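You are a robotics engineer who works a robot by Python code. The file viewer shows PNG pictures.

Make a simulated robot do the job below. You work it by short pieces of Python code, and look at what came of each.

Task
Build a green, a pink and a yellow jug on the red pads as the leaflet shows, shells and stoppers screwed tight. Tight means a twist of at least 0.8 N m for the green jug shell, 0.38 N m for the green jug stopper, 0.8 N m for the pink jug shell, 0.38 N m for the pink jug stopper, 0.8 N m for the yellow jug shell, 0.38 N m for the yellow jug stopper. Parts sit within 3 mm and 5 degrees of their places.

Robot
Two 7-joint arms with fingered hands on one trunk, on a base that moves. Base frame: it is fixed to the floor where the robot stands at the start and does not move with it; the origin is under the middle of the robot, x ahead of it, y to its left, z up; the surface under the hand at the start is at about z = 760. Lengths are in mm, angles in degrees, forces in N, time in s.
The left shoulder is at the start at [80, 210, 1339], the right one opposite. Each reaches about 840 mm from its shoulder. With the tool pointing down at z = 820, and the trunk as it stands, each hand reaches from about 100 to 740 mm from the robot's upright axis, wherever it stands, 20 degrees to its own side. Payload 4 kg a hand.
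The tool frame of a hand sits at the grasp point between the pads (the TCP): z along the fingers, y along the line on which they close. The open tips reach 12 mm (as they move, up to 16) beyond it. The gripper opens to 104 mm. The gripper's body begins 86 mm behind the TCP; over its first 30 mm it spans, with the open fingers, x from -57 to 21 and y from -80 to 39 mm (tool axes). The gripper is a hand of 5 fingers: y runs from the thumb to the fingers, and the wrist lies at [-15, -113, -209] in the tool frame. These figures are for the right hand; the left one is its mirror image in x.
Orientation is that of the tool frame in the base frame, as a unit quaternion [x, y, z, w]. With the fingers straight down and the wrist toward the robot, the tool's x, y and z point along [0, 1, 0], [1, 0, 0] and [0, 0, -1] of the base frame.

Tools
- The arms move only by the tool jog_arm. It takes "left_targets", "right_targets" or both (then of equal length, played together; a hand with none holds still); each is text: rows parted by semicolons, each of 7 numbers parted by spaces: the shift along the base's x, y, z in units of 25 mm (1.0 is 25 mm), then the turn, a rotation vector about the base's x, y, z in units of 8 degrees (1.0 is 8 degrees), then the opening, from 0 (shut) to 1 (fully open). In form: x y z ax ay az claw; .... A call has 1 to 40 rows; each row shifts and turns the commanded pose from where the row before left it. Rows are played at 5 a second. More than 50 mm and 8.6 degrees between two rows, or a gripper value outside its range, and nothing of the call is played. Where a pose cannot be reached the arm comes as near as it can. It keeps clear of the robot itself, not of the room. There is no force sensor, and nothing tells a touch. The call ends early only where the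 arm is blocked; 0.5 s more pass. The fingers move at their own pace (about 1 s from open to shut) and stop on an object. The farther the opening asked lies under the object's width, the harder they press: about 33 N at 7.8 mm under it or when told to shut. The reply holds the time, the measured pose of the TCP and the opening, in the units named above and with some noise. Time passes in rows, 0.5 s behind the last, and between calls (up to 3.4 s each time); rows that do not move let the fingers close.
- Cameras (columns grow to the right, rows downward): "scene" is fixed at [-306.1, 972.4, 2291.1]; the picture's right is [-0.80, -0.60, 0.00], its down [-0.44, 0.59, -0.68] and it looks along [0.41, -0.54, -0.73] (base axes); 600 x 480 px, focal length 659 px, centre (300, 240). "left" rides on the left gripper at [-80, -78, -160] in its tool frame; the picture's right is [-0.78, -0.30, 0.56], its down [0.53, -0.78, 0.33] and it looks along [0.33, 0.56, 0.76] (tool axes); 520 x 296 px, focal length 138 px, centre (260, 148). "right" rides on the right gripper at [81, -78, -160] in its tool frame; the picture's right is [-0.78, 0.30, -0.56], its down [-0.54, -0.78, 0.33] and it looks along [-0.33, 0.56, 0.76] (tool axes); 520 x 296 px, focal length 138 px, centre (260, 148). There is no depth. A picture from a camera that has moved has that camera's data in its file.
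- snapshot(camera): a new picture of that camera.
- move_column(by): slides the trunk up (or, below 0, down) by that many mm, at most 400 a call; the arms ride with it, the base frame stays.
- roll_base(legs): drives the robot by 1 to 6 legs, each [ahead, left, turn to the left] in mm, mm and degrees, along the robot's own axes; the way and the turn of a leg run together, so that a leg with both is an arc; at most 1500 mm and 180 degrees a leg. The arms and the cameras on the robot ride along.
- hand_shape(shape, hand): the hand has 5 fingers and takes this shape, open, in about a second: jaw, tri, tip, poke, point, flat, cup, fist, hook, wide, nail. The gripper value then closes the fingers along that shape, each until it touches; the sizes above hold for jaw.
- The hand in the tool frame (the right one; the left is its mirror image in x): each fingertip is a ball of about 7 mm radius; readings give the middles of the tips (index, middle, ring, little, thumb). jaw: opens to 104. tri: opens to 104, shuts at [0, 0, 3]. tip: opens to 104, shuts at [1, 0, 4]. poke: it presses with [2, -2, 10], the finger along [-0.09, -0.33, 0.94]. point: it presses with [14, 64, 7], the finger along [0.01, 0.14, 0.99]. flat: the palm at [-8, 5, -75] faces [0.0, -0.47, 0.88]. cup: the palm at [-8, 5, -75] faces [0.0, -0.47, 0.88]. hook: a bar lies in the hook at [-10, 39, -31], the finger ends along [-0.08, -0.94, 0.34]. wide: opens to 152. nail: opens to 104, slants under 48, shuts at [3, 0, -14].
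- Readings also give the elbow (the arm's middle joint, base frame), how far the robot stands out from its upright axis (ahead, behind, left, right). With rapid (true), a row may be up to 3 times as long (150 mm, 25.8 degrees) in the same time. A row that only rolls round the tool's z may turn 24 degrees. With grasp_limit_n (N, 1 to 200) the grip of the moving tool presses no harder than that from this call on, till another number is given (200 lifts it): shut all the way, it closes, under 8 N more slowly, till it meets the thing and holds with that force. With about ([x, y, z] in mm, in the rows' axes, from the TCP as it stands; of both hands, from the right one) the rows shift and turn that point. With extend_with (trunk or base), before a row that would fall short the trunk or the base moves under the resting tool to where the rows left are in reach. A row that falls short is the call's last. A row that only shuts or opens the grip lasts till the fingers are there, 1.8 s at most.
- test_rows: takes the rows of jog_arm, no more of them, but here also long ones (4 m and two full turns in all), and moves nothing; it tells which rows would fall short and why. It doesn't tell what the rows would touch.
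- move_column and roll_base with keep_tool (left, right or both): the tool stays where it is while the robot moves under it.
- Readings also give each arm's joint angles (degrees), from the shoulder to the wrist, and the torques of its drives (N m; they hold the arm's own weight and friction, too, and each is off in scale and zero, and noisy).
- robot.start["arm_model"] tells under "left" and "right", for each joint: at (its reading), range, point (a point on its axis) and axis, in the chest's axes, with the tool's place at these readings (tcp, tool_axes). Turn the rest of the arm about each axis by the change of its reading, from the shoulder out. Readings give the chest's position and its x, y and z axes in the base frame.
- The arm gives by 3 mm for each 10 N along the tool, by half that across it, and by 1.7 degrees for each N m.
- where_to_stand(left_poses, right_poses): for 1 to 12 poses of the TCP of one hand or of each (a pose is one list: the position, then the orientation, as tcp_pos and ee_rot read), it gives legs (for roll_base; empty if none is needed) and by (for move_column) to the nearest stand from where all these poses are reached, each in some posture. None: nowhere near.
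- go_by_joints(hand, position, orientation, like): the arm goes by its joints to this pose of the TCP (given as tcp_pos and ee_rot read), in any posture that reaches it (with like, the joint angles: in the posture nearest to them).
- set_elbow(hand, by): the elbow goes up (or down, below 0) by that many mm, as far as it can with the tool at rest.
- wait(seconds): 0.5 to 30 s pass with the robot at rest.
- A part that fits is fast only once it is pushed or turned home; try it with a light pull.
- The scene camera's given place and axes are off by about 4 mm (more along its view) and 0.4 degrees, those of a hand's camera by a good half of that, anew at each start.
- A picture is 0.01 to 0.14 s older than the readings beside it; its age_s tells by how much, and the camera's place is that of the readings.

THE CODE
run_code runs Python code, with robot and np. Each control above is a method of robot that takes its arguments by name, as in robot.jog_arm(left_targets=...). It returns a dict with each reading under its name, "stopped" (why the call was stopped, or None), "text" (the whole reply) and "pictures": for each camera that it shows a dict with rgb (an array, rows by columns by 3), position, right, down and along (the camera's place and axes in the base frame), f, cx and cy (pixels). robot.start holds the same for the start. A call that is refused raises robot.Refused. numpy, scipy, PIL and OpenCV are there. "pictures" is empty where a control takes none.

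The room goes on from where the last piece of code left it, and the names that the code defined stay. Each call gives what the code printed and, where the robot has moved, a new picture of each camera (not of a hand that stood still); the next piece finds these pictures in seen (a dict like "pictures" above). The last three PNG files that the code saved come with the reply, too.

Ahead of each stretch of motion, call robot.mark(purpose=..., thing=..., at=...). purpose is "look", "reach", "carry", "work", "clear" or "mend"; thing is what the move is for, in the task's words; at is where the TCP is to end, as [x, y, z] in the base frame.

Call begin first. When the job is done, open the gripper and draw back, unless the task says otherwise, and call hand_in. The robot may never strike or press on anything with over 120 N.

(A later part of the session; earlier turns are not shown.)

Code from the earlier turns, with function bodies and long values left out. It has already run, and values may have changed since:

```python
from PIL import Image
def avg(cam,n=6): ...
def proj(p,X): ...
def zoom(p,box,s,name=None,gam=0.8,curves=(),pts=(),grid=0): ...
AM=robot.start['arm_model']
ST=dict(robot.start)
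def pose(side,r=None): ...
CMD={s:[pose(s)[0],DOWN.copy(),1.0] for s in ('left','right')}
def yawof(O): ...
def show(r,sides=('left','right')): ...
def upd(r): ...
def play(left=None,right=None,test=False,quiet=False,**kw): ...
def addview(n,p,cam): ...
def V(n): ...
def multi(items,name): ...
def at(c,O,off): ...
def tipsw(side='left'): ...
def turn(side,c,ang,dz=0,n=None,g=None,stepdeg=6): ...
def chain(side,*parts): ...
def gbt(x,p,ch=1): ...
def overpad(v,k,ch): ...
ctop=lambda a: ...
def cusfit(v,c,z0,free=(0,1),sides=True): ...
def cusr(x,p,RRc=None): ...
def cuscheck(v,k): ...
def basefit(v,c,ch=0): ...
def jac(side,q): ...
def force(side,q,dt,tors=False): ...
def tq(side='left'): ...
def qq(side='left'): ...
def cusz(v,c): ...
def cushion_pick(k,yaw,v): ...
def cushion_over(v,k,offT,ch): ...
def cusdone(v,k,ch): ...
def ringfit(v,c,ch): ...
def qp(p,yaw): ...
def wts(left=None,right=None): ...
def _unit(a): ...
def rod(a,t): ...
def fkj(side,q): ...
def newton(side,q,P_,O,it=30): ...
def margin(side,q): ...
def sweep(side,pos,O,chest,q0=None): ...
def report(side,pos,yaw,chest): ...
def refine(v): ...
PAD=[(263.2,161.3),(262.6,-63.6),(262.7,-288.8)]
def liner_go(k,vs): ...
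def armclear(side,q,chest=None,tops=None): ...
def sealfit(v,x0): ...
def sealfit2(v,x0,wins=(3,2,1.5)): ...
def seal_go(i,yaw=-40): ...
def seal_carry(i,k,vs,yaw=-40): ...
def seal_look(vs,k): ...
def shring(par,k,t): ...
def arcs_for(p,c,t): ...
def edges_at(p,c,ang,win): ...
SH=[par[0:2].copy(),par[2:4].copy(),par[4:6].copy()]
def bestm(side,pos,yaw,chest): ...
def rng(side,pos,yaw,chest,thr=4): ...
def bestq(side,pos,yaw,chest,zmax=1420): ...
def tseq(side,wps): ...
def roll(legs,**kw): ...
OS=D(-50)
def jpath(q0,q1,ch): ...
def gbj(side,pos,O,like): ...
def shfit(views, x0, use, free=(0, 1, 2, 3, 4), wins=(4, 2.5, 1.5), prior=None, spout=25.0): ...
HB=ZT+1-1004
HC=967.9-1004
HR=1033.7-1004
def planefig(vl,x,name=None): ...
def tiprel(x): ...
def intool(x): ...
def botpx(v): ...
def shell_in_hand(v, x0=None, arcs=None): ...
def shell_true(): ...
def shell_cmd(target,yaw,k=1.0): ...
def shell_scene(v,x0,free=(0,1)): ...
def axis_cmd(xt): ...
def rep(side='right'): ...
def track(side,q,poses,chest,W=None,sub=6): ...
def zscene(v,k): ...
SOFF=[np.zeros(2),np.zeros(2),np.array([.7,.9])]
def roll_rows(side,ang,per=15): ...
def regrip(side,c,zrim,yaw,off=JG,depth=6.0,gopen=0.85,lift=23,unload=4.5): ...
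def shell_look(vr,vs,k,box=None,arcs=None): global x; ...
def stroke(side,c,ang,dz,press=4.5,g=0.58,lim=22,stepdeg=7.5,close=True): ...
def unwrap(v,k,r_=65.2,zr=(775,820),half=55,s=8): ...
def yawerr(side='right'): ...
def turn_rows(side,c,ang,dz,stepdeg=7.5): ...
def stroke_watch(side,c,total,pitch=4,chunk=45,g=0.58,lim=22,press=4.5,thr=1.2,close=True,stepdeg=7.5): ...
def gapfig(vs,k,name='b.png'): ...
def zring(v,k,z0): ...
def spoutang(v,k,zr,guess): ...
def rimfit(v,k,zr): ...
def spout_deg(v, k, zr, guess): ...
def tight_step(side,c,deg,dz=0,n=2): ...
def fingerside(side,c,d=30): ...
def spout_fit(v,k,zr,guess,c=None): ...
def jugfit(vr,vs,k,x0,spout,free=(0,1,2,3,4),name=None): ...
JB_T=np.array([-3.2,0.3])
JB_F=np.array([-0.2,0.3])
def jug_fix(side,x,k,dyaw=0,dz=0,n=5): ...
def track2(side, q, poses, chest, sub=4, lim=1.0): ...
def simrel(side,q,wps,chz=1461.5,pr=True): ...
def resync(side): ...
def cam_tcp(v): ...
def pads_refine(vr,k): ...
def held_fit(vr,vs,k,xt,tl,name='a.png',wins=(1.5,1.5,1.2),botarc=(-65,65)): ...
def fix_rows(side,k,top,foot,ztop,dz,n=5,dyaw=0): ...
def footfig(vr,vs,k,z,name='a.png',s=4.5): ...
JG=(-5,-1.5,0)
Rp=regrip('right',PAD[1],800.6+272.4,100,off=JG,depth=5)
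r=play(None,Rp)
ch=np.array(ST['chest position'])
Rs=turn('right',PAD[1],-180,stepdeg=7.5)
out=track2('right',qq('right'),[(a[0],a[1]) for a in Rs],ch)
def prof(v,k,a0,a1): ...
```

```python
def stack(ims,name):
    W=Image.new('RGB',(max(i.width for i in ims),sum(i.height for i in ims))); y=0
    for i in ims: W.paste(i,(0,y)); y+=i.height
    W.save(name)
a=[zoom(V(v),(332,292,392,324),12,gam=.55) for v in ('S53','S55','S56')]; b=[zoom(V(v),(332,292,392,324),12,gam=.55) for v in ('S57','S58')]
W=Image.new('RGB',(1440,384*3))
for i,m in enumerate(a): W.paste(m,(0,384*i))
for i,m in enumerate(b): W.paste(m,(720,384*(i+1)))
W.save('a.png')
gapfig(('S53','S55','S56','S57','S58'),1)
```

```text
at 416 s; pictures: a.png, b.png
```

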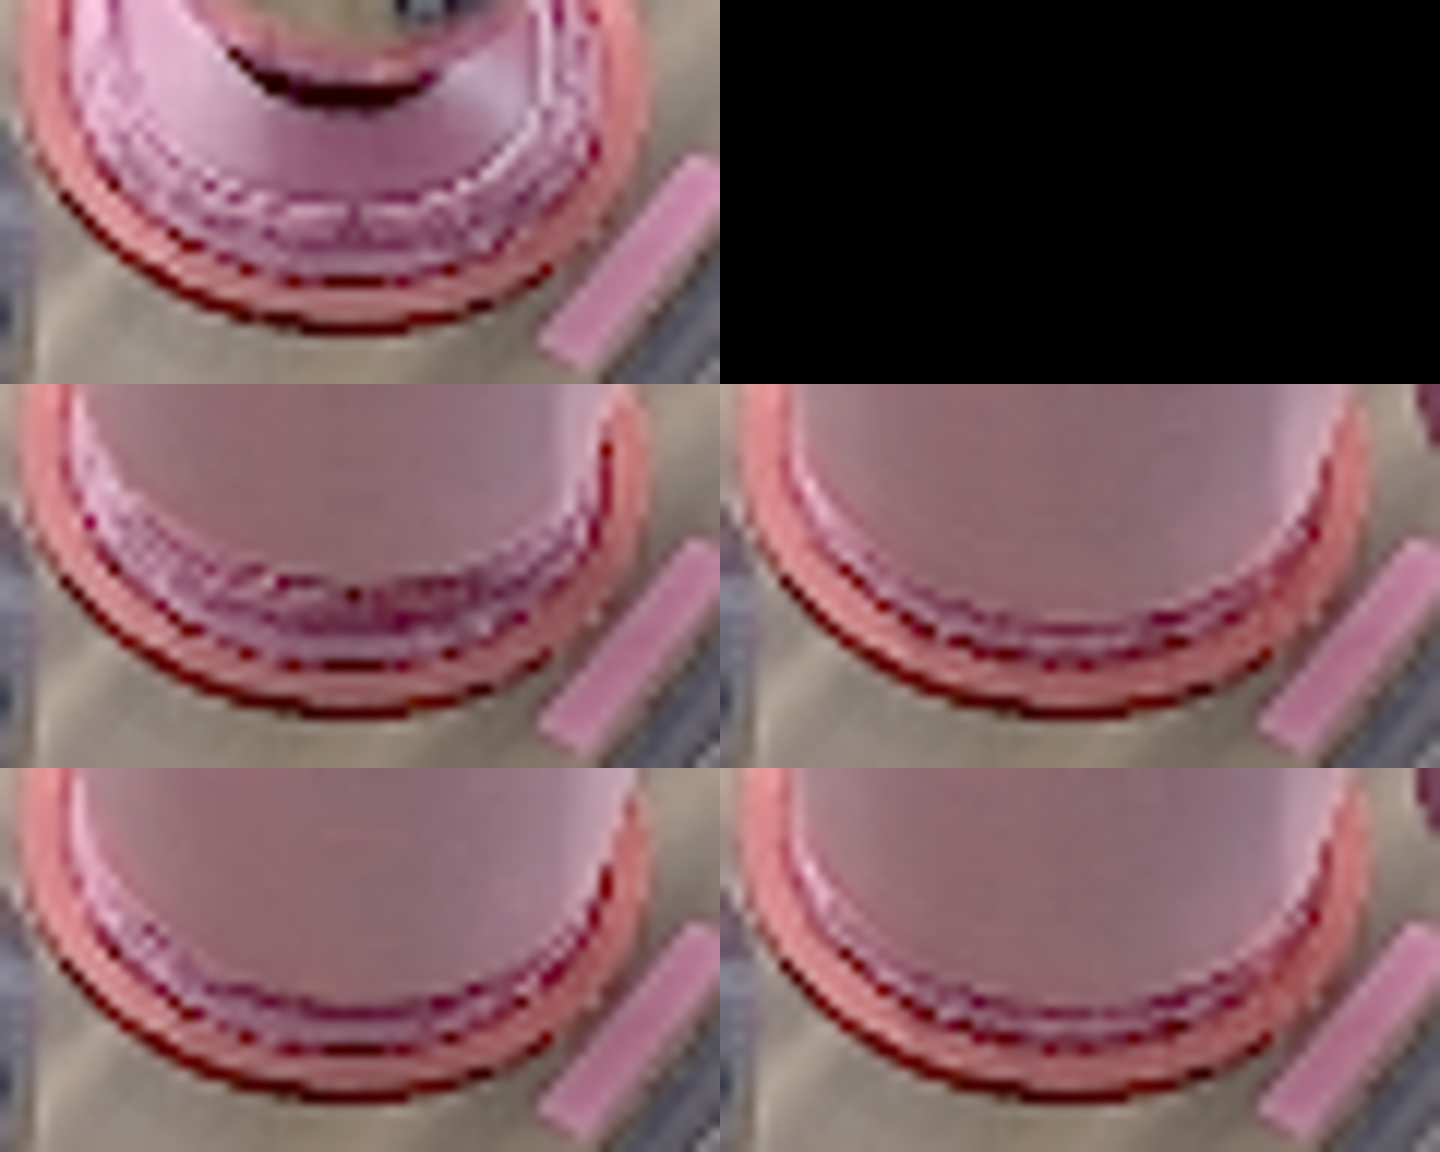

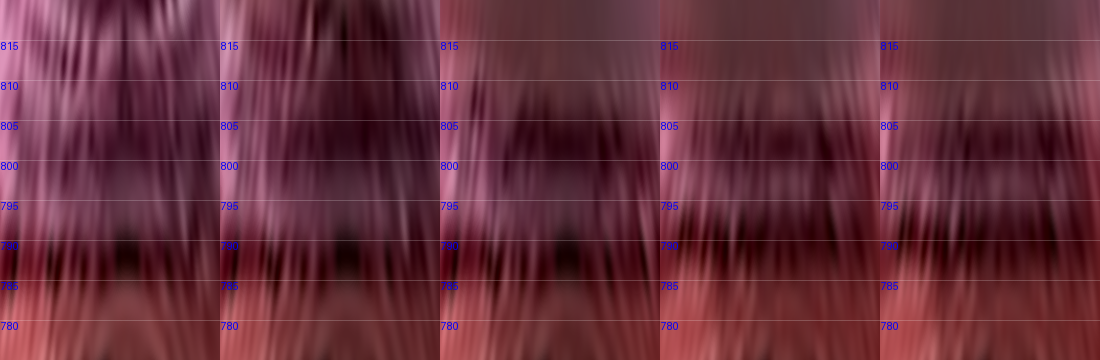

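```python
o=sweep('right',*pose('right'),ch,q0=qq('right'))
for a in o:
    if -16<=a[0]<=10 and a[0]%2==0:
        q=a[1]; line=''
        for cyc in range(3):
            out=track2('right',q,[(b[0],b[1]) for b in Rs],ch); Q=np.array([u[0] for u in out])
            line+=' | end %s minq2 %d m %d'%(np.round(Q[-1][[0,1,2,6]]).astype(int),Q[:,1].min(),min(margin('right',u)[0] if margin('right',u)[1]!=6 else 99 for u in Q))
            q=track2('right',Q[-1],[(b[0]+[0,0,22],b[1]) for b in Rs[::-1]]+[(CMD['right'][0],CMD['right'][1])],ch)[-1][0]
        print(np.round(a[3]),line)
```

```text
[ 128. -326. 1476.]  | end [  85   51 -136  -39] minq2 50 m 1 | end [ -74   36   71 -102] minq2 -60 m 3 | end [ -76   43   80 -104] minq2 -60 m 1
[ 115. -341. 1452.]  | end [  77   61 -142  -14] minq2 59 m 1 | end [  81   53 -136  -38] minq2 53 m 1 | end [ -77   44   81 -104] minq2 -60 m 1
[  99. -351. 1423.]  | end [  79   58 -141  -19] minq2 56 m 1 | end [ -77   45   83 -104] minq2 -61 m 1 | end [-42  21  19 -90] minq2 -57 m 1
[  83. -356. 1390.]  | end [-25  20  -3  94] minq2 18 m 12 | end [-27  20   0  94] minq2 -2 m 36 | end [-27  20  -1  94] minq2 -2 m 36
[  66. -354. 1354.]  | end [-26  20  -1  94] minq2 19 m 31 | end [-24  20  -4  95] minq2 -2 m 36 | end [-27  20   0  94] minq2 -2 m 36
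[  49. -345. 1317.]  | end [-25  20  -4  94] minq2 16 m 32 | end [-27  20   0  94] minq2 -2 m 36 | end [-27  20  -1  94] minq2 -2 m 36
[  35. -327. 1283.]  | end [ 106  -38 -107   78] minq2 -37 m 1 | end [ 106  -37 -108   78] minq2 -37 m 1 | end [ 106  -38 -107   78] minq2 -37 m 1
[  23. -304. 1252.]  | end [ 106  -37 -108   78] minq2 -37 m 1 | end [ 106  -37 -108   78] minq2 -37 m 1 | end [ 106  -37 -108   78] minq2 -37 m 1
[  15. -276. 1227.]  | end [103 -46 -96  76] minq2 -46 m 4 | end [ 105  -38 -106   78] minq2 -38 m 1 | end [ 106  -37 -108   78] minq2 -37 m 1
[  15. -276. 1227.]  | end [103 -46 -96  76] minq2 -46 m 4 | end [ 105  -38 -106   78] minq2 -38 m 1 | end [ 106  -37 -108   78] minq2 -37 m 1
[  10. -248. 1209.]  | end [-27  20   0  94] minq2 -4 m 36 | end [-27  20  -1  94] minq2 -2 m 36 | end [-24  20  -4  95] minq2 -2 m 36
[   7. -221. 1196.]  | end [-27  20  -1  94] minq2 -3 m 36 | end [-24  20  -4  94] minq2 -2 m 36 | end [-27  20   0  94] minq2 -2 m 36
[   6. -196. 1188.]  | end [-28  20   1  94] minq2 -2 m 36 | end [-27  20  -1  94] minq2 -2 m 36 | end [-24  20  -4  94] minq2 -2 m 36
[   7. -174. 1183.]  | end [-25  20  -4  94] minq2 -2 m 36 | end [-27  20   0  94] minq2 -2 m 36 | end [-26  20  -1  94] minq2 -2 m 36
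[   8. -154. 1181.]  | end [-27  20   0  94] minq2 -2 m 36 | end [-25  20  -4  94] minq2 -2 m 36 | end [-27  20   0  94] minq2 -2 m 36
at 416 s; pictures: none, as the robot has not moved
```

```python
r=upd(robot.set_elbow(hand='right',by=-35)); show(r,('right',)); t0=tq('right')
out=track2('right',qq('right'),[(b[0],b[1]) for b in Rs],ch); print(np.round(out[-1][0]),min(margin('right',u[0])[0] for u in out[:-3]))
if abs(out[-1][0][0])<60:
    r=stroke('right',np.array(PAD[1])+[0,-.7],-180,-2.0,g=0.56,lim=28,press=4)
    addview('R61',avg('right',3),'right'); addview('S59',avg('scene',8),'scene'); print(zring('S59',1,799),rimfit('R61',1,1071))
    gapfig(('S56','S58','S59'),1)
```

```text
t 417.3 stopped: None
right tcp [ 256.7  -62.5 1068.2] yaw 99.6 err [-0.7  0.5  0.2] rot err [ 0.1  0.4 -0.4] grip 129.7 
   q [40.4, 29.8, -47.9, 82.6, 60.1, -100.9, -83.0] elbow [2.7, -225.0, 1194.8] 
   tq [0.65, 8.22, 1.0, 4.15, 0.8, 0.21, 0.2]
chest [-169.2, 88.7, 1461.7] base [-171.1, 88.3, 0.2]
[ -26.   20.   -1.   86.  -38. -114.   94.] 6.962943416094177
t 423.9 stopped: None
right tcp [ 266.8  -63.1 1069. ] yaw -79.9 err [-1.   2.5  7. ] rot err [-0.1 -0.5  0.1] grip 95.0 
   q [-15.3, 19.5, -15.3, 87.6, -33.3, -115.5, 97.2] elbow [-9.1, -106.6, 1172.5] 
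   tq [1.95, 3.99, 0.25, 1.17, -0.3, 0.21, 0.23]
chest [-168.8, 91.5, 1461.4] base [-171.1, 88.3, 0.2]
F,Tz [-1.8  6.6  8.1 -0.1] yaw err 0.10 tips [[5.6, 55.9, 2.4], [-10.3, 54.6, 4.0], [-28.4, 50.0, 1.3], [-42.3, 49.8, -16.5], [-0.7, -57.5, 2.0]] ["right joints allow a turn about the tool's z of: [0.0, -300.0]"]
798.9 [2.3 0.9]
at 424 s; pictures: scene, right, b.png
```

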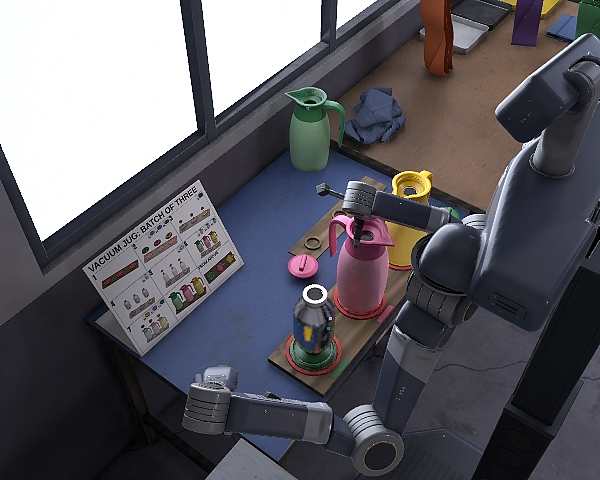

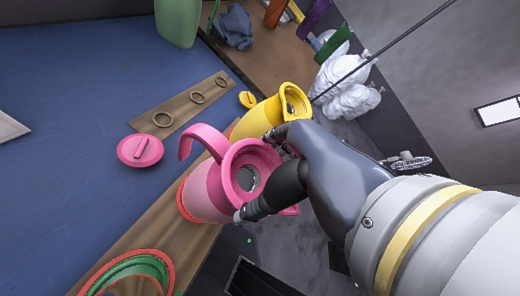

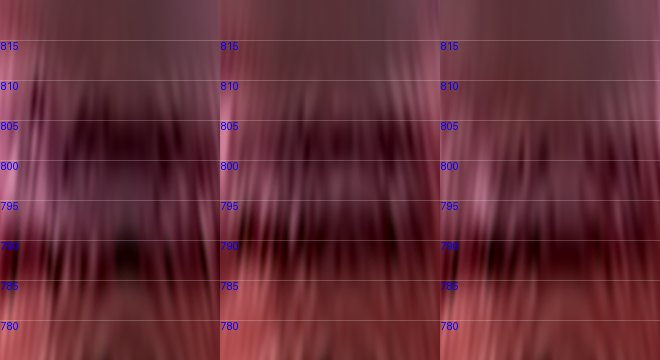

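```python
import inspect
print(CMD)
rep('right')
```

```text
{'left': [array([ 176.6,  558.4, 1150. ]), array([[ 0.8,  0.6,  0. ],
       [ 0.6, -0.8,  0. ],
       [ 0. ,  0. , -1. ]]), 0.76], 'right': [array([ 267.8,  -65.6, 1062. ]), array([[ 1. ,  0.2, -0. ],
       [ 0.2, -1. , -0. ],
       [-0. , -0. , -1. ]]), 0.56]}
F,Tz [-1.8  6.6  8.1 -0.1] yaw err 0.10 tips [[5.6, 55.9, 2.4], [-10.3, 54.6, 4.0], [-28.4, 50.0, 1.3], [-42.3, 49.8, -16.5], [-0.7, -57.5, 2.0]] ["right joints allow a turn about the tool's z of: [0.0, -300.0]"]
at 424 s; pictures: none, as the robot has not moved
```

```python
robot.mark(purpose='work',thing='pink jug shell',at=[268,-65,1060])
for zr in (1071,1069):
    r=play(None,regrip('right',PAD[1],zr,100,off=(-5,-1.5,0),depth=5,unload=5)); t0=tq('right')
    if r['stopped'] or 'out of reach' in r['text']: print(r['text']); break
    r=stroke('right',np.array(PAD[1])+[0,-.7],-180,-2.0,g=0.56,lim=28,press=4)
    if r['stopped'] or 'out of reach' in r['text'] or abs(yawerr('right'))>1: print(r['text']); break
addview('S60',avg('scene',8),'scene'); print(zring('S60',1,795))
```

```text
t 429.5 stopped: None
right tcp [ 255.8  -62.8 1065.9] yaw 99.6 err [-1.6  0.2 -0.1] rot err [ 0.1  0.1 -0.4] grip 129.1 
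   q [9.3, 22.6, -2.1, 82.7, 39.5, -112.1, -93.9] elbow [5.3, -139.6, 1174.9] 
   tq [-0.12, 8.82, -0.72, 3.71, 0.75, 0.13, 0.2]
chest [-167.3, 88.2, 1460.2] base [-171.1, 88.3, 0.2]
t 435.9 stopped: None
right tcp [ 267.2  -63.7 1066.3] yaw -80.0 err [-0.6  1.9  6.3] rot err [ 0.  -0.5 -0. ] grip 100.0 
   q [-17.6, 19.2, -12.4, 87.5, -34.3, -114.7, 96.7] elbow [-14.3, -101.8, 1171.0] 
   tq [1.11, 4.43, 0.1, 0.85, -0.11, -0.14, 0.2]
chest [-168.0, 92.3, 1462.0] base [-171.1, 88.3, 0.2]
F,Tz [-0.8  6.9  8.2 -0. ] yaw err -0.02 tips [[5.8, 55.6, 3.7], [-11.5, 52.7, 4.3], [-28.0, 49.8, -0.2], [-41.9, 49.9, -16.0], [-0.5, -58.2, 2.0]] ["right joints allow a turn about the tool's z of: [0.0, -300.0]"]
t 441.4 stopped: None
right tcp [ 257.4  -62.1 1062.2] yaw 99.6 err [-0.   0.9 -1.8] rot err [-0.1 -0.  -0.4] grip 122.8 
   q [6.2, 22.6, 2.0, 82.3, 37.5, -112.4, -95.2] elbow [8.8, -132.0, 1175.6] 
   tq [0.07, 8.12, -0.39, 4.48, 0.83, 0.03, 0.21]
chest [-167.3, 90.7, 1461.4] base [-171.1, 88.3, 0.2]
t 448.0 stopped: None
right tcp [ 267.7  -65.8 1060.9] yaw -79.9 err [-0.1 -0.2  2.9] rot err [0.8 0.4 0.1] grip 97.2 
   q [-20.0, 19.0, -8.4, 87.0, -34.6, -113.8, 95.6] elbow [-16.1, -97.0, 1171.2] 
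   tq [0.65, 5.34, -0.64, 2.19, -0.84, 0.34, 0.3]
chest [-169.1, 89.3, 1460.5] base [-171.1, 88.3, 0.2]
F,Tz [-3.1  6.8  5.2 -0.1] yaw err 0.10 tips [[4.8, 52.3, 4.5], [-10.8, 52.1, 4.3], [-27.2, 47.4, 0.2], [-43.5, 49.7, -15.2], [-1.0, -60.0, 1.3]] ["right joints allow a turn about the tool's z of: [0.0, -300.0]"]
794.2
at 448 s; pictures: scene, right
```

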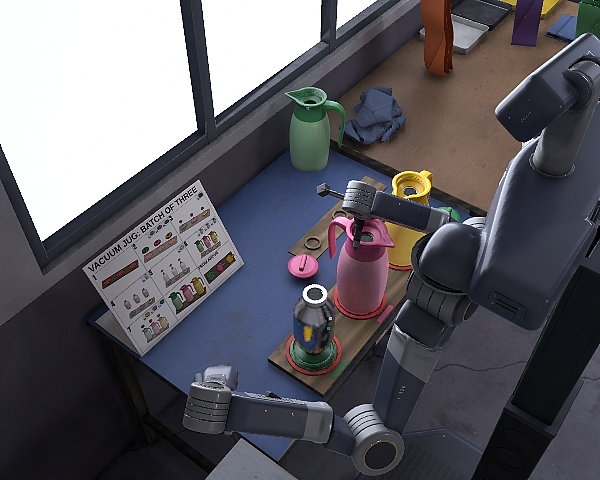

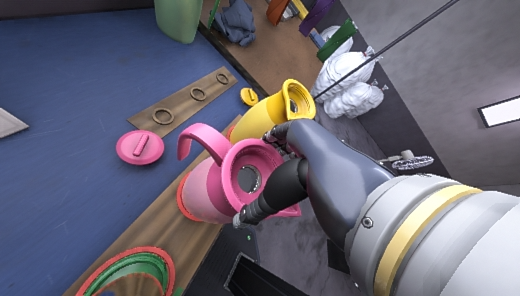

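```python
for zr in (1067,1065):
    r=play(None,regrip('right',PAD[1],zr,100,off=(-5,-1.5,0),depth=5,unload=5)); t0=tq('right')
    if r['stopped'] or 'out of reach' in r['text']: print(r['text']); break
    r=stroke('right',np.array(PAD[1])+[0,-.7],-180,-2.0,g=0.56,lim=28,press=4)
    if r['stopped'] or 'out of reach' in r['text'] or abs(yawerr('right'))>1: print(r['text']); break
addview('S61',avg('scene',8),'scene'); print(zring('S61',1,791))
addview('R62',avg('right',6),'right')
multi([spout_fit('R62',1,1058,176),spout_fit('S61',1,1058,176,np.array(PAD[1])+SOFF[1])],'a.png')
```

```text
t 453.5 stopped: None
right tcp [ 255.1  -63.1 1060.2] yaw 99.4 err [-2.3 -0.1 -1.8] rot err [-0.   0.2 -0.6] grip 129.9 
   q [5.9, 22.4, 2.6, 82.0, 37.2, -112.3, -95.6] elbow [5.0, -132.1, 1178.9] 
   tq [-0.23, 8.29, -0.52, 4.51, 0.74, 0.1, 0.12]
chest [-166.2, 88.7, 1461.1] base [-171.1, 88.3, 0.2]
t 460.2 stopped: None
right tcp [ 268.7  -64.  1060.9] yaw -80.0 err [0.9 1.6 4.9] rot err [-0.5 -0.8 -0. ] grip 101.1 
   q [-20.5, 18.7, -9.0, 86.5, -36.0, -113.3, 96.8] elbow [-16.1, -100.5, 1172.2] 
   tq [1.34, 4.13, 0.46, 0.6, 0.17, 0.02, 0.09]
chest [-169.4, 92.0, 1461.8] base [-171.1, 88.3, 0.2]
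F,Tz [-2.   7.1 11.1 -0.1] yaw err -0.02 tips [[5.4, 56.7, 3.2], [-11.1, 53.9, 3.5], [-27.4, 51.0, 1.1], [-43.7, 51.8, -16.5], [0.4, -58.9, 1.6]] ["right joints allow a turn about the tool's z of: [110.0, -300.0]"]
t 465.6 stopped: None
right tcp [ 256.1  -63.9 1058.2] yaw 99.8 err [-1.3 -0.9 -1.8] rot err [ 0.1  0.4 -0.2] grip 129.2 
   q [4.9, 22.5, 3.9, 81.4, 36.5, -112.3, -96.2] elbow [3.2, -128.1, 1174.9] 
   tq [0.39, 8.03, -0.62, 4.36, 0.83, 0.01, 0.2]
chest [-167.2, 89.6, 1461.2] base [-171.1, 88.3, 0.2]
t 472.1 stopped: None
right tcp [ 268.3  -64.4 1058.1] yaw -80.1 err [0.5 1.2 4.1] rot err [ 0.2 -0.6 -0.1] grip 94.8 
   q [-21.3, 18.6, -7.5, 86.5, -35.7, -112.9, 96.6] elbow [-19.1, -95.8, 1170.4] 
   tq [1.07, 4.0, -0.05, 1.16, -0.24, 0.06, 0.25]
chest [-169.4, 91.2, 1461.1] base [-171.1, 88.3, 0.2]
F,Tz [-2.2  6.7  8.6 -0. ] yaw err -0.13 tips [[6.3, 57.0, 2.9], [-11.0, 54.2, 3.7], [-28.3, 50.0, 1.2], [-43.5, 49.9, -15.6], [0.0, -57.3, 1.5]] ["right joints allow a turn about the tool's z of: [110.0, -300.0]"]
791.4
at 472 s; pictures: scene, right, a.png
```

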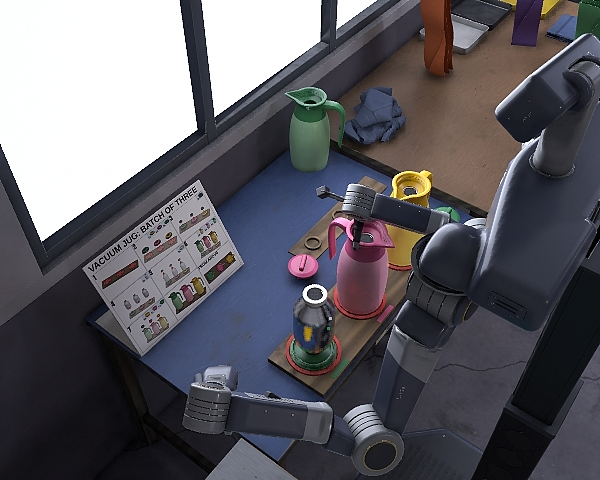

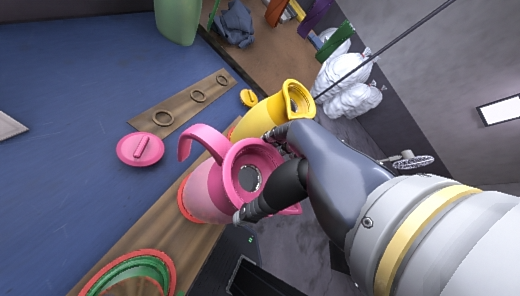

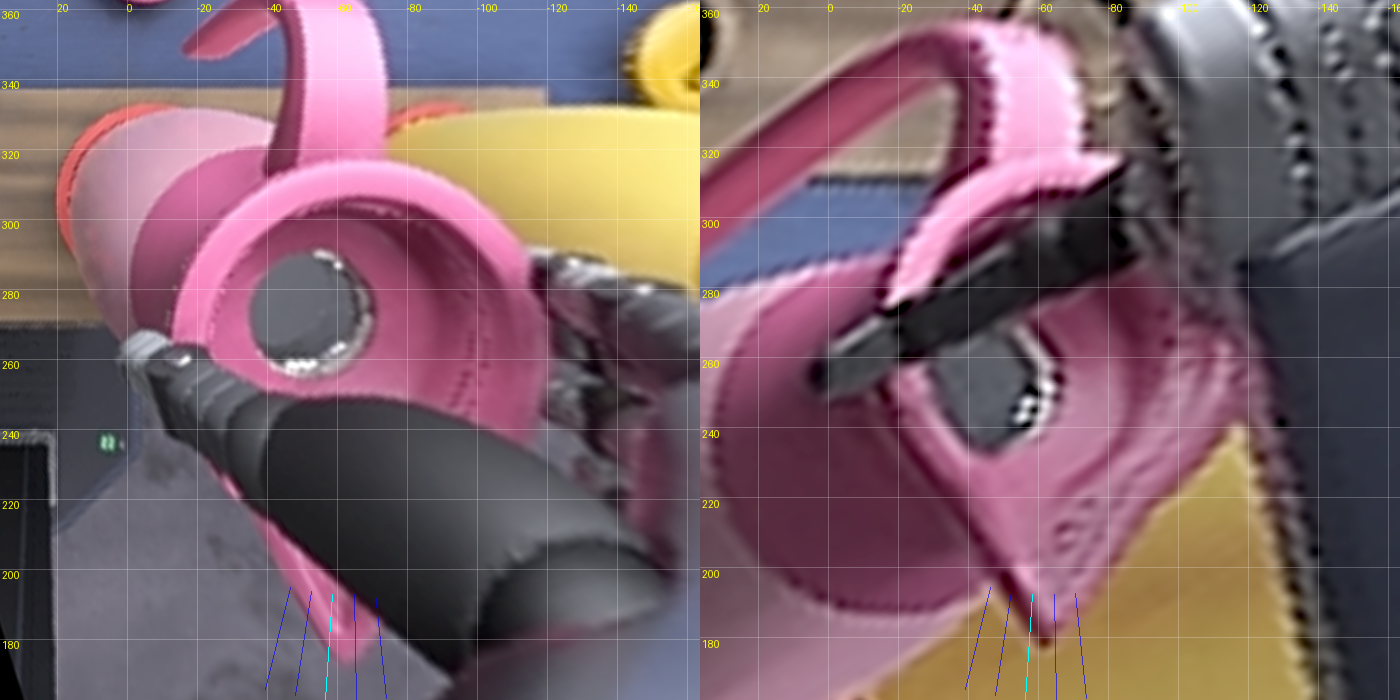

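```python
r=play(None,regrip('right',PAD[1],1063.2,100,off=(-7,-1.5,0),depth=4.5,unload=4)); t0=tq('right')
c1=np.array(PAD[1])+[0,-.3]
d=stroke_watch('right',c1,45,chunk=45,g=0.5,lim=40,press=8,thr=0.9)
if yawerr('right')<0.9:
    d+=stroke_watch('right',c1,105,chunk=15,g=0.5,lim=40,thr=0.8,close=False)
print(d); rep('right')
addview('S62',avg('scene',8),'scene'); print(zring('S62',1,790))
```

```text
t 478.0 stopped: None
right tcp [ 255.3  -63.5 1055.9] yaw 99.5 err [-0.1 -0.2 -2.8] rot err [-0.   0.1 -0.5] grip 130.3 
   q [4.0, 22.1, 5.2, 81.7, 36.0, -112.3, -96.9] elbow [6.8, -127.9, 1173.6] 
   tq [-0.28, 8.53, -0.52, 4.11, 0.8, 0.05, 0.13]
chest [-167.1, 89.2, 1461.4] base [-171.1, 88.3, 0.2]
45 yaw 54.6 err -0.38 pos err [-1.3 -0.5  4.2] z 1054.4 tq [-0.63, 2.88, -1.3, 0.94, 0.09, 0.48, 0.18] F [-3.2 -2.9 12.9  0.2] grip 92.8
15 yaw 39.6 err -0.41 pos err [ 0.1 -0.6  4.6] z 1054.6 tq [-0.05, 2.64, -1.0, 0.91, 0.27, 0.48, 0.07] F [-4.  -1.8 12.1  0.1] grip 93.7
30 yaw 25.5 err 0.48 pos err [-1.4  1.5  5. ] z 1054.9 tq [0.46, 1.95, -0.43, 1.18, -0.14, 0.75, 0.44] F [-4.7 -0.3 11.3  0.5] grip 99.4
45 yaw 11.9 err 1.93 pos err [-0.4  1.   5. ] z 1054.7 tq [1.08, 2.42, 0.37, 0.81, -0.46, 0.88, 1.07] F [-6.7  0.1 12.1  1.3] grip 98.9
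90
F,Tz [-6.7  0.1 12.1  1.3] yaw err 1.93 tips [[7.6, 54.0, 3.8], [-10.3, 51.5, 3.6], [-26.7, 50.1, -0.2], [-42.8, 49.0, -14.8], [-5.9, -59.9, 0.5]] ["right joints allow a turn about the tool's z of: [200.0, -210.0]"]
789.1
at 483 s; pictures: scene, right
```

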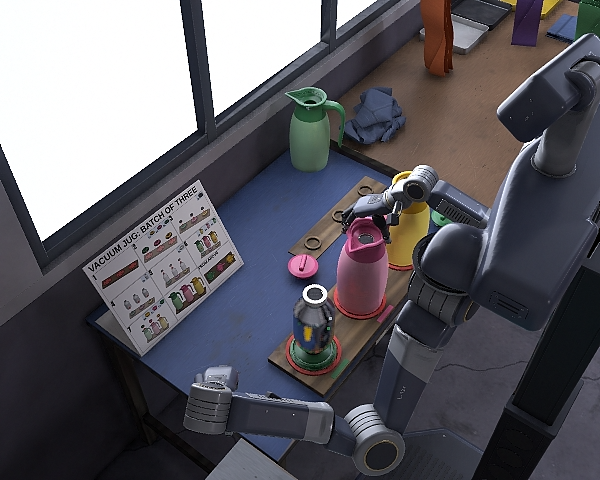

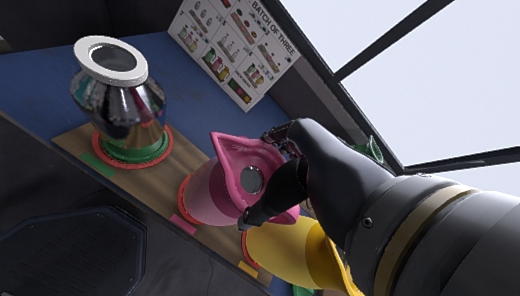

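```python
addview('R63',avg('right',6),'right')
print(ST['right_joint torques'], t0)
x=jugfit('R63','S62',1,np.r_[PAD[1],1062-HR,0,0],92,name='b.png')
multi([spout_fit('R63',1,1058,90),spout_fit('S62',1,1058,90,np.array(PAD[1])+SOFF[1])],'a.png'); print(HR,HB,HC,JB_T,JB_F)
```

```text
[1.08, 2.42, 0.37, 0.81, -0.46, 0.88, 1.07] [-0.3  8.5 -0.5  4.1  0.8  0.1  0.1]
R63 S62 top [  -2.1    2.1 1064.3] foot [  1.1   5.1 792. ] tilt [ 0.6 -0.7] (74, 0.86)
29.700000000000045 -241.70000000000005 -36.10000000000002 [-3.2  0.3] [-0.2  0.3]
at 483 s; pictures: b.png, a.png
```

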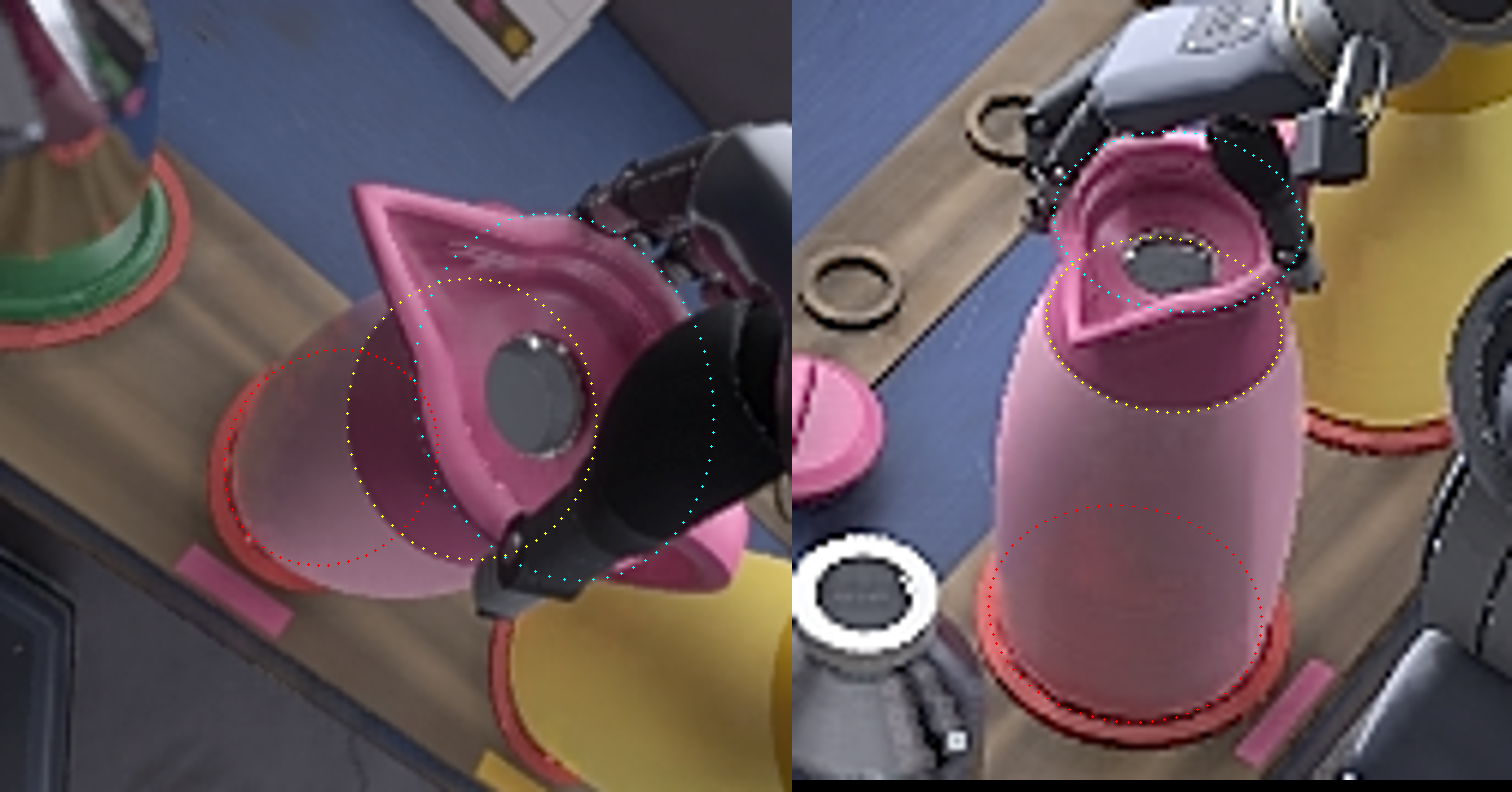

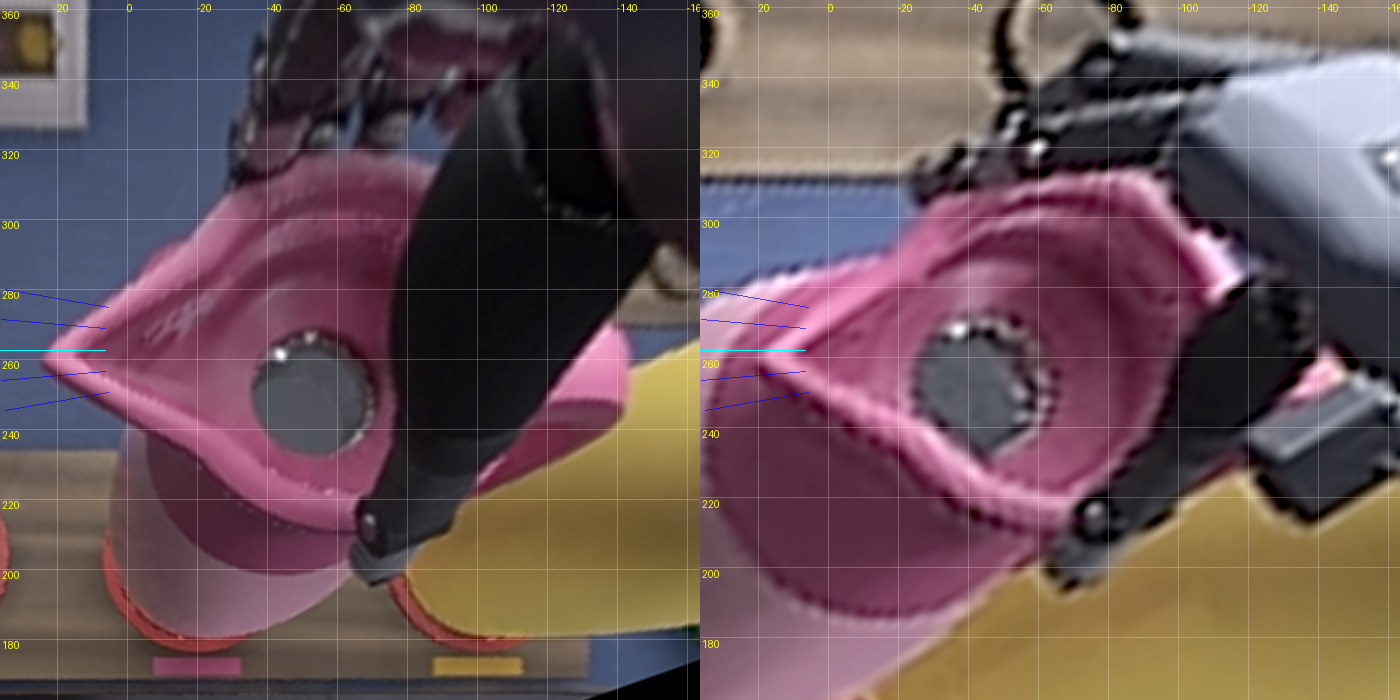

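```python
footfig('R63','S62',1,790.5,'a.png')
p=V('S62'); 
ims=[]
for v in ('S61','S62'):
    p=V(v); u=proj(p,np.r_[PAD[1],790]).astype(int); ims.append(zoom(p,(u[0]-40,u[1]-30,u[0]+40,u[1]+36),9))
multi(ims,'b.png')
```

```text
at 483 s; pictures: a.png, b.png
```

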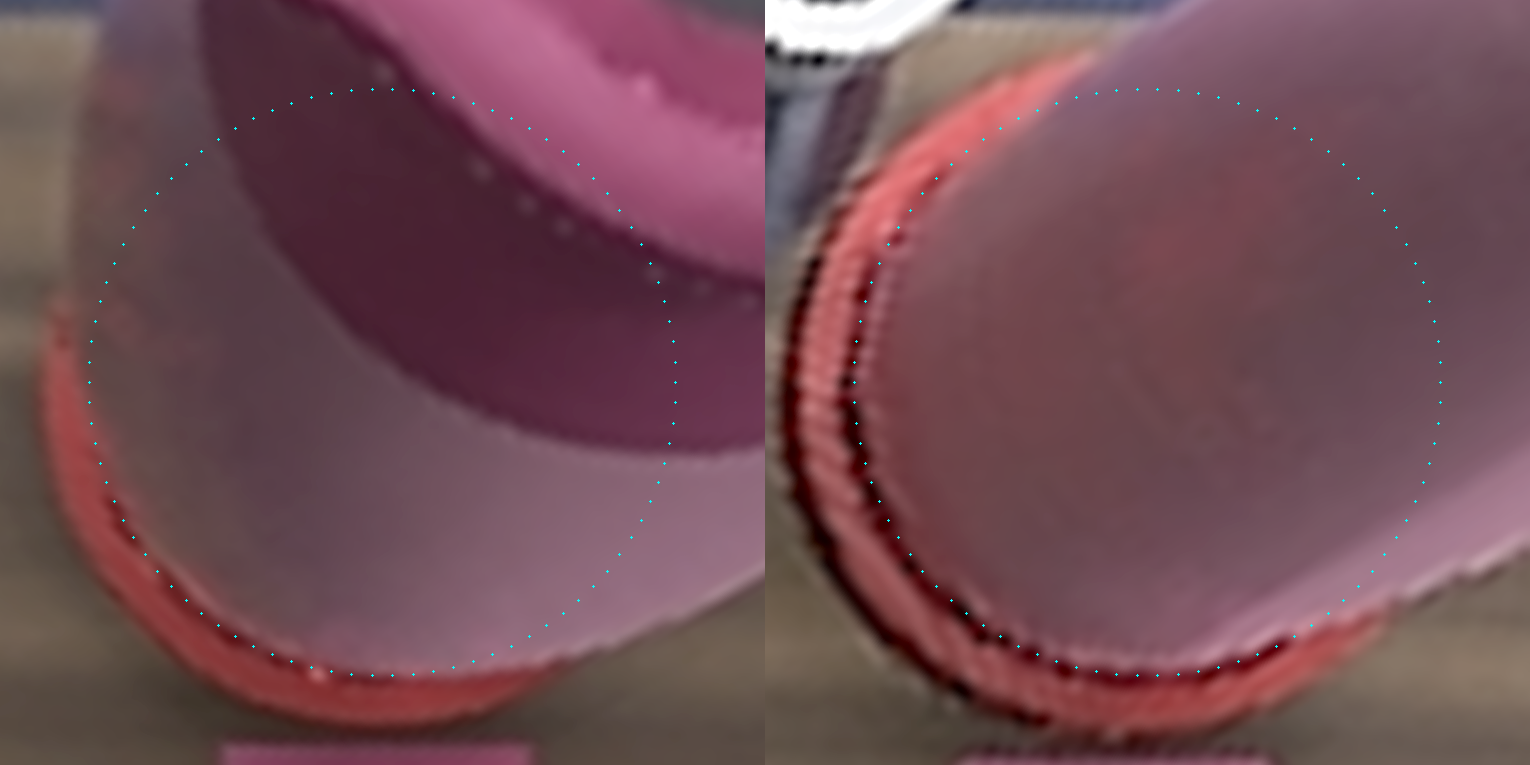

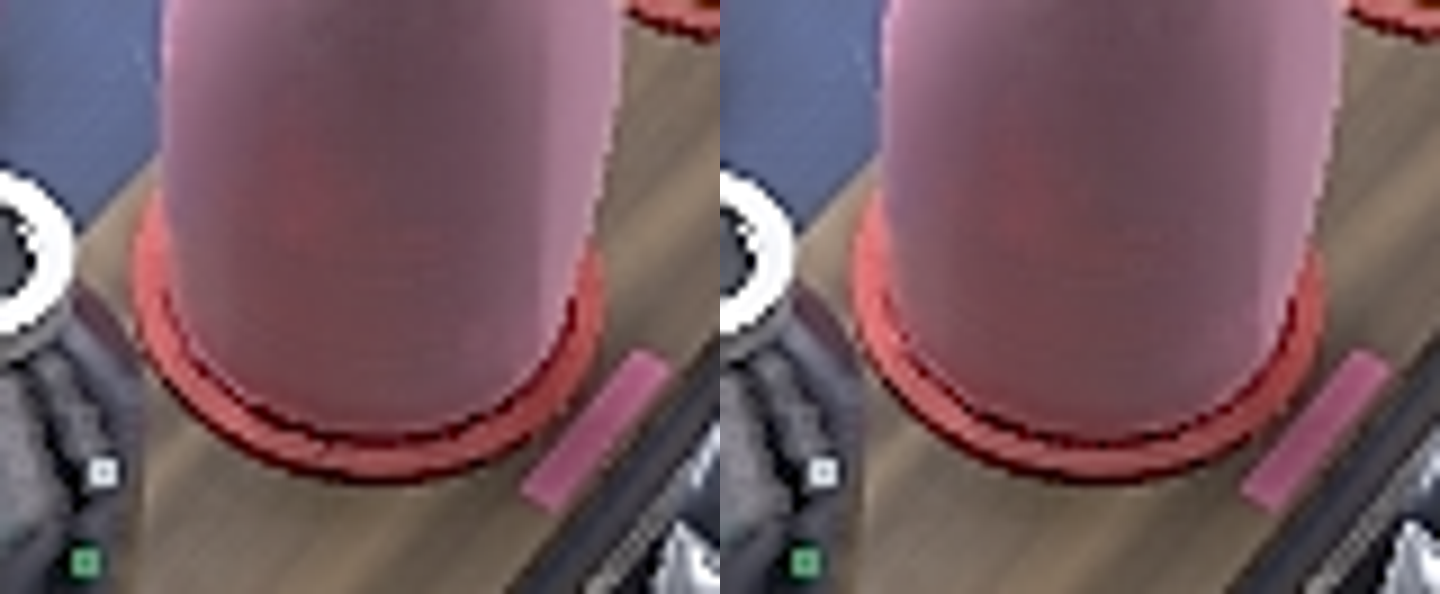

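```python
tight_step('right',c1,-6,dz=0,n=2)
print(ST['text']); print(SH, yawof(OS))
```

```text
yaw 17.2 err 1.15 pos err [-1.  -1.1  5.1] z 1054.8 tq [0.3, 1.43, -0.94, 0.14, 0.21, 0.28, 0.9] F [-4.1 -2.2 13.2  1. ] grip 98.5 [[4.8, 55.6, 3.7], [-12.5, 51.1, 4.1], [-27.7, 47.8, 0.9], [-42.8, 49.0, -14.8], [2.7, -59.6, 0.0]] None
t: 484.0
left_tcp_pos: [179.2, 557.8, 1149.6]
left_ee_rot: [0.939, 0.343, -0.001, -0.001]
left_grip_width: 77.3
left_shape: tri
left_fingertips: [[-9.5, 46.4, 3.7], [9.3, 46.1, 4.3], [24.0, -7.1, -54.8], [36.8, -8.2, -61.5], [-0.1, -47.2, 2.4]]
left_joint angles: [85.4, 40.3, -39.3, 82.8, 66.3, -109.9, -76.7]
left_joint torques: [0.48, 8.92, 3.23, 2.64, 0.94, 0.34, -0.11]
left_elbow: [-85.8, 483.1, 1221.8]
right_tcp_pos: [261.4, -57.8, 1054.8]
right_ee_rot: [0.594, 0.805, -0.001, -0.001]
right_grip_width: 98.5
right_shape: wide
right_fingertips: [[4.8, 55.6, 3.7], [-12.5, 51.1, 4.1], [-27.7, 47.8, 0.9], [-42.8, 49.0, -14.8], [2.7, -59.6, 0.0]]
right_joint angles: [-7.1, -2.7, 3.3, 108.6, 8.7, -69.9, -13.7]
right_joint torques: [0.3, 1.43, -0.94, 0.14, 0.21, 0.28, 0.9]
right_elbow: [-127.3, -126.2, 1164.9]
right joints allow a turn about the tool's z of: [100.0, -210.0]
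trunk travel left (down, up): [-836.0, 4.0]
robot x, y, heading: [-171.1, 88.3, 0.2]
stands out: [509.0, 270.0, 626.0, 281.0]
chest position: [-169.3, 87.8, 1461.2]
chest axes: [[1.0, 0.0001, 0.0], [-0.0001, 1.0, -0.0006], [0.0, 0.0006, 1.0]]
[array([ 752.5, -482.2]), array([752.1, -92. ]), array([ 751.7, -287.1])] -50.00000000000001
at 484 s; pictures: scene, right
```

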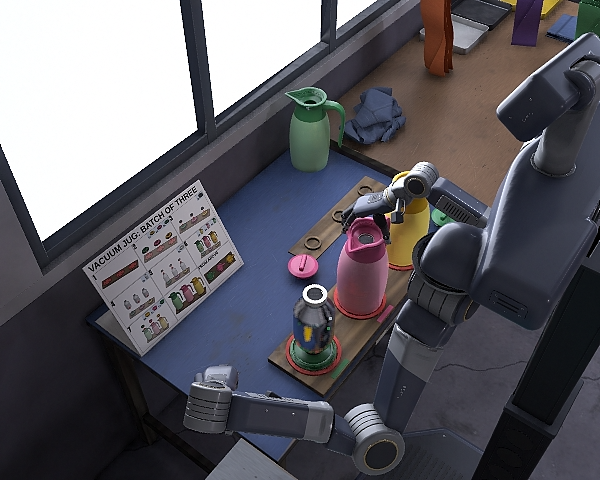

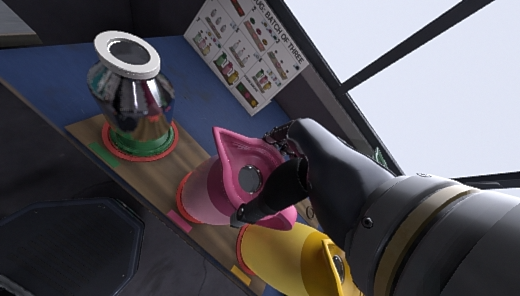

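```python
tight_step('right',c1,-8,dz=0,n=2)
J=jac('right',qq('right')); print(np.round(J[3:].T,2))
```

```text
yaw 23.3 err -0.74 pos err [ 0.3 -1.   4.5] z 1054.2 tq [-1.91, 0.78, -2.6, 0.75, 0.62, 0.27, 0.02] F [-3.6 -3.5 12.5 -0.1] grip 98.7 [[2.0, 55.7, 2.8], [-13.3, 51.2, 3.7], [-27.7, 47.4, 0.3], [-42.8, 49.0, -14.8], [11.0, -59.3, 1.6]] None
[[ 0.   0.  -1. ]
 [ 0.1 -1.  -0. ]
 [-0.  -0.  -1. ]
 [ 0.  -1.   0. ]
 [ 1.   0.   0.3]
 [ 0.1 -1.  -0.2]
 [ 0.6  0.2 -0.8]]
at 485 s; pictures: scene, right
```

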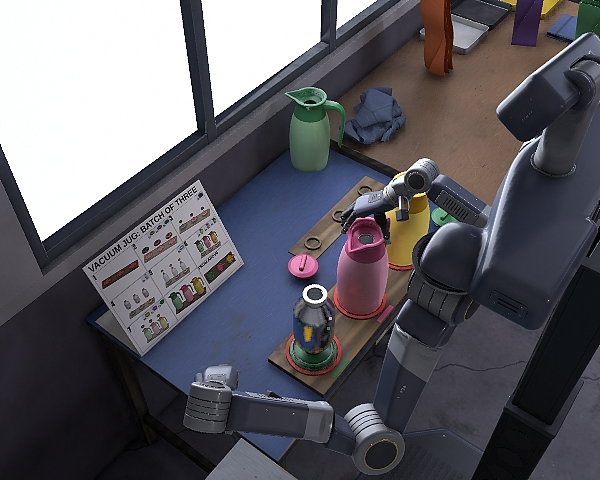

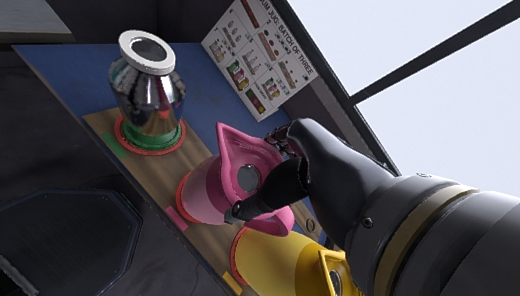

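```python
q=qq('right'); b=np.array([-171.1,88.3])
p=CMD['right'][0]; rel=np.r_[p[:2]-b,p[2]]
for st in ((105,-60),(105,-100)):
    g=at((*SH[0],1028.2),OS,(-4.5,-1.5,0))-np.r_[st,0]
    print(st)
    wps=[(rel+[0,0,40],24),((450,-190,1130),-5),((560,-320,1130),-40),(g+[0,0,30],-50),(g,-50),(g+[0,0,45],-50),(g+[-60,60,240],-25),((430,-135,1318),16),((430,-135,1070),16),((430,-135,1070),-30),((430,-135,1070),-80),((430,-135,1085),10),((430,-135,1065),100),((430,-135,1065),10),((430,-135,1065),-80)]
    simrel('right',q,wps)
print(AM['right']['range'])
```

```text
(105, -60)
[ 433 -145 1090] 24 [ -6   1   5 112  14 -79 -21] el [  68 -210 1161] err 0.0
[ 450 -190 1130] -5 [ -8   6   4 116  -5 -86   7] el [  94 -207 1161] err 0.0
[ 560 -320 1130] -40 [ -1  29  11  87 -23 -83  26] el [ 208 -206 1190] err 0.0
[ 652 -420 1058] -50 [ 10  47  12  44 -30 -60  37] el [ 285 -244 1244] err 0.0
[ 652 -420 1028] -50 [ 11  47  12  39 -32 -55  40] el [ 283 -246 1243] err 0.0
[ 652 -420 1073] -50 [ 10  48  12  46 -30 -62  36] el [ 286 -243 1246] err 0.0
[ 592 -360 1268] -25 [  8  51  12  84 -13 -96   1] el [ 298 -238 1257] err 0.0
[ 430 -135 1318] 16 [ -55   65   55  122  -45 -114  -51] el [ 221   18 1327] err 0.0
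[ 430 -135 1070] 16 [-87  35 106 111  -8 -72 -47] el [  71  -31 1221] err 0.0
[ 430 -135 1070] -30 [-88  64 114 106 -59 -40   3] el [  73   63 1338] err 0.0
[ 430 -135 1070] -80 [ -78   68  106   87 -107  -62   80] el [ 121   68 1357] err 0.0
[ 430 -135 1085] 10 [-85  44 107 113 -16 -69 -46] el [  78    2 1249] err 0.0
[ 430 -135 1065] 100 [  -8   24   18   81   30 -114  -98] el [ 184 -189 1181] err 0.0
[ 430 -135 1065] 10 [-27  -3  16 111   0 -71   1] el [  46 -221 1163] err 0.0
[ 430 -135 1065] -80 [ -38   20   10   86  -42 -113   94] el [ 144 -156 1173] err 0.0
(105, -100)
[ 433 -145 1090] 24 [ -6   1   5 112  14 -79 -21] el [  68 -210 1161] err 0.0
[ 450 -190 1130] -5 [ -8   6   4 116  -5 -86   7] el [  94 -207 1161] err 0.0
[ 560 -320 1130] -40 [ -1  29  11  87 -23 -83  26] el [ 208 -206 1190] err 0.0
[ 652 -380 1058] -50 [  6  45  11  47 -31 -63  41] el [ 278 -227 1237] err 0.0
[ 652 -380 1028] -50 [  6  45  11  42 -33 -58  44] el [ 276 -229 1235] err 0.0
[ 652 -380 1073] -50 [  6  46  11  50 -31 -65  40] el [ 280 -227 1238] err 0.0
[ 592 -320 1268] -25 [  4  49  10  86 -15 -98   5] el [ 295 -221 1252] err 0.0
[ 430 -135 1318] 16 [ -55   65   55  122  -45 -113  -51] el [ 221   18 1327] err 0.0
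[ 430 -135 1070] 16 [-87  36 106 111  -8 -72 -47] el [  71  -31 1221] err 0.0
[ 430 -135 1070] -30 [-88  64 114 106 -59 -40   3] el [  73   63 1338] err 0.0
[ 430 -135 1070] -80 [ -78   69  107   87 -107  -62   80] el [ 121   68 1357] err 0.0
[ 430 -135 1085] 10 [-85  44 107 113 -16 -69 -46] el [  78    2 1249] err 0.0
[ 430 -135 1065] 100 [  -8   24   18   81   30 -114  -98] el [ 184 -189 1181] err 0.0
[ 430 -135 1065] 10 [-27  -3  16 111   0 -71   1] el [  46 -221 1163] err 0.0
[ 430 -135 1065] -80 [ -38   20   10   86  -42 -113   94] el [ 144 -156 1173] err 0.0
[[-107.0, 107.0], [-66.0, 124.0], [-147.0, 147.0], [2.0, 147.0], [-164.0, 164.0], [-115.0, 115.0], [-172.0, 172.0]]
at 485 s; pictures: none, as the robot has not moved
```

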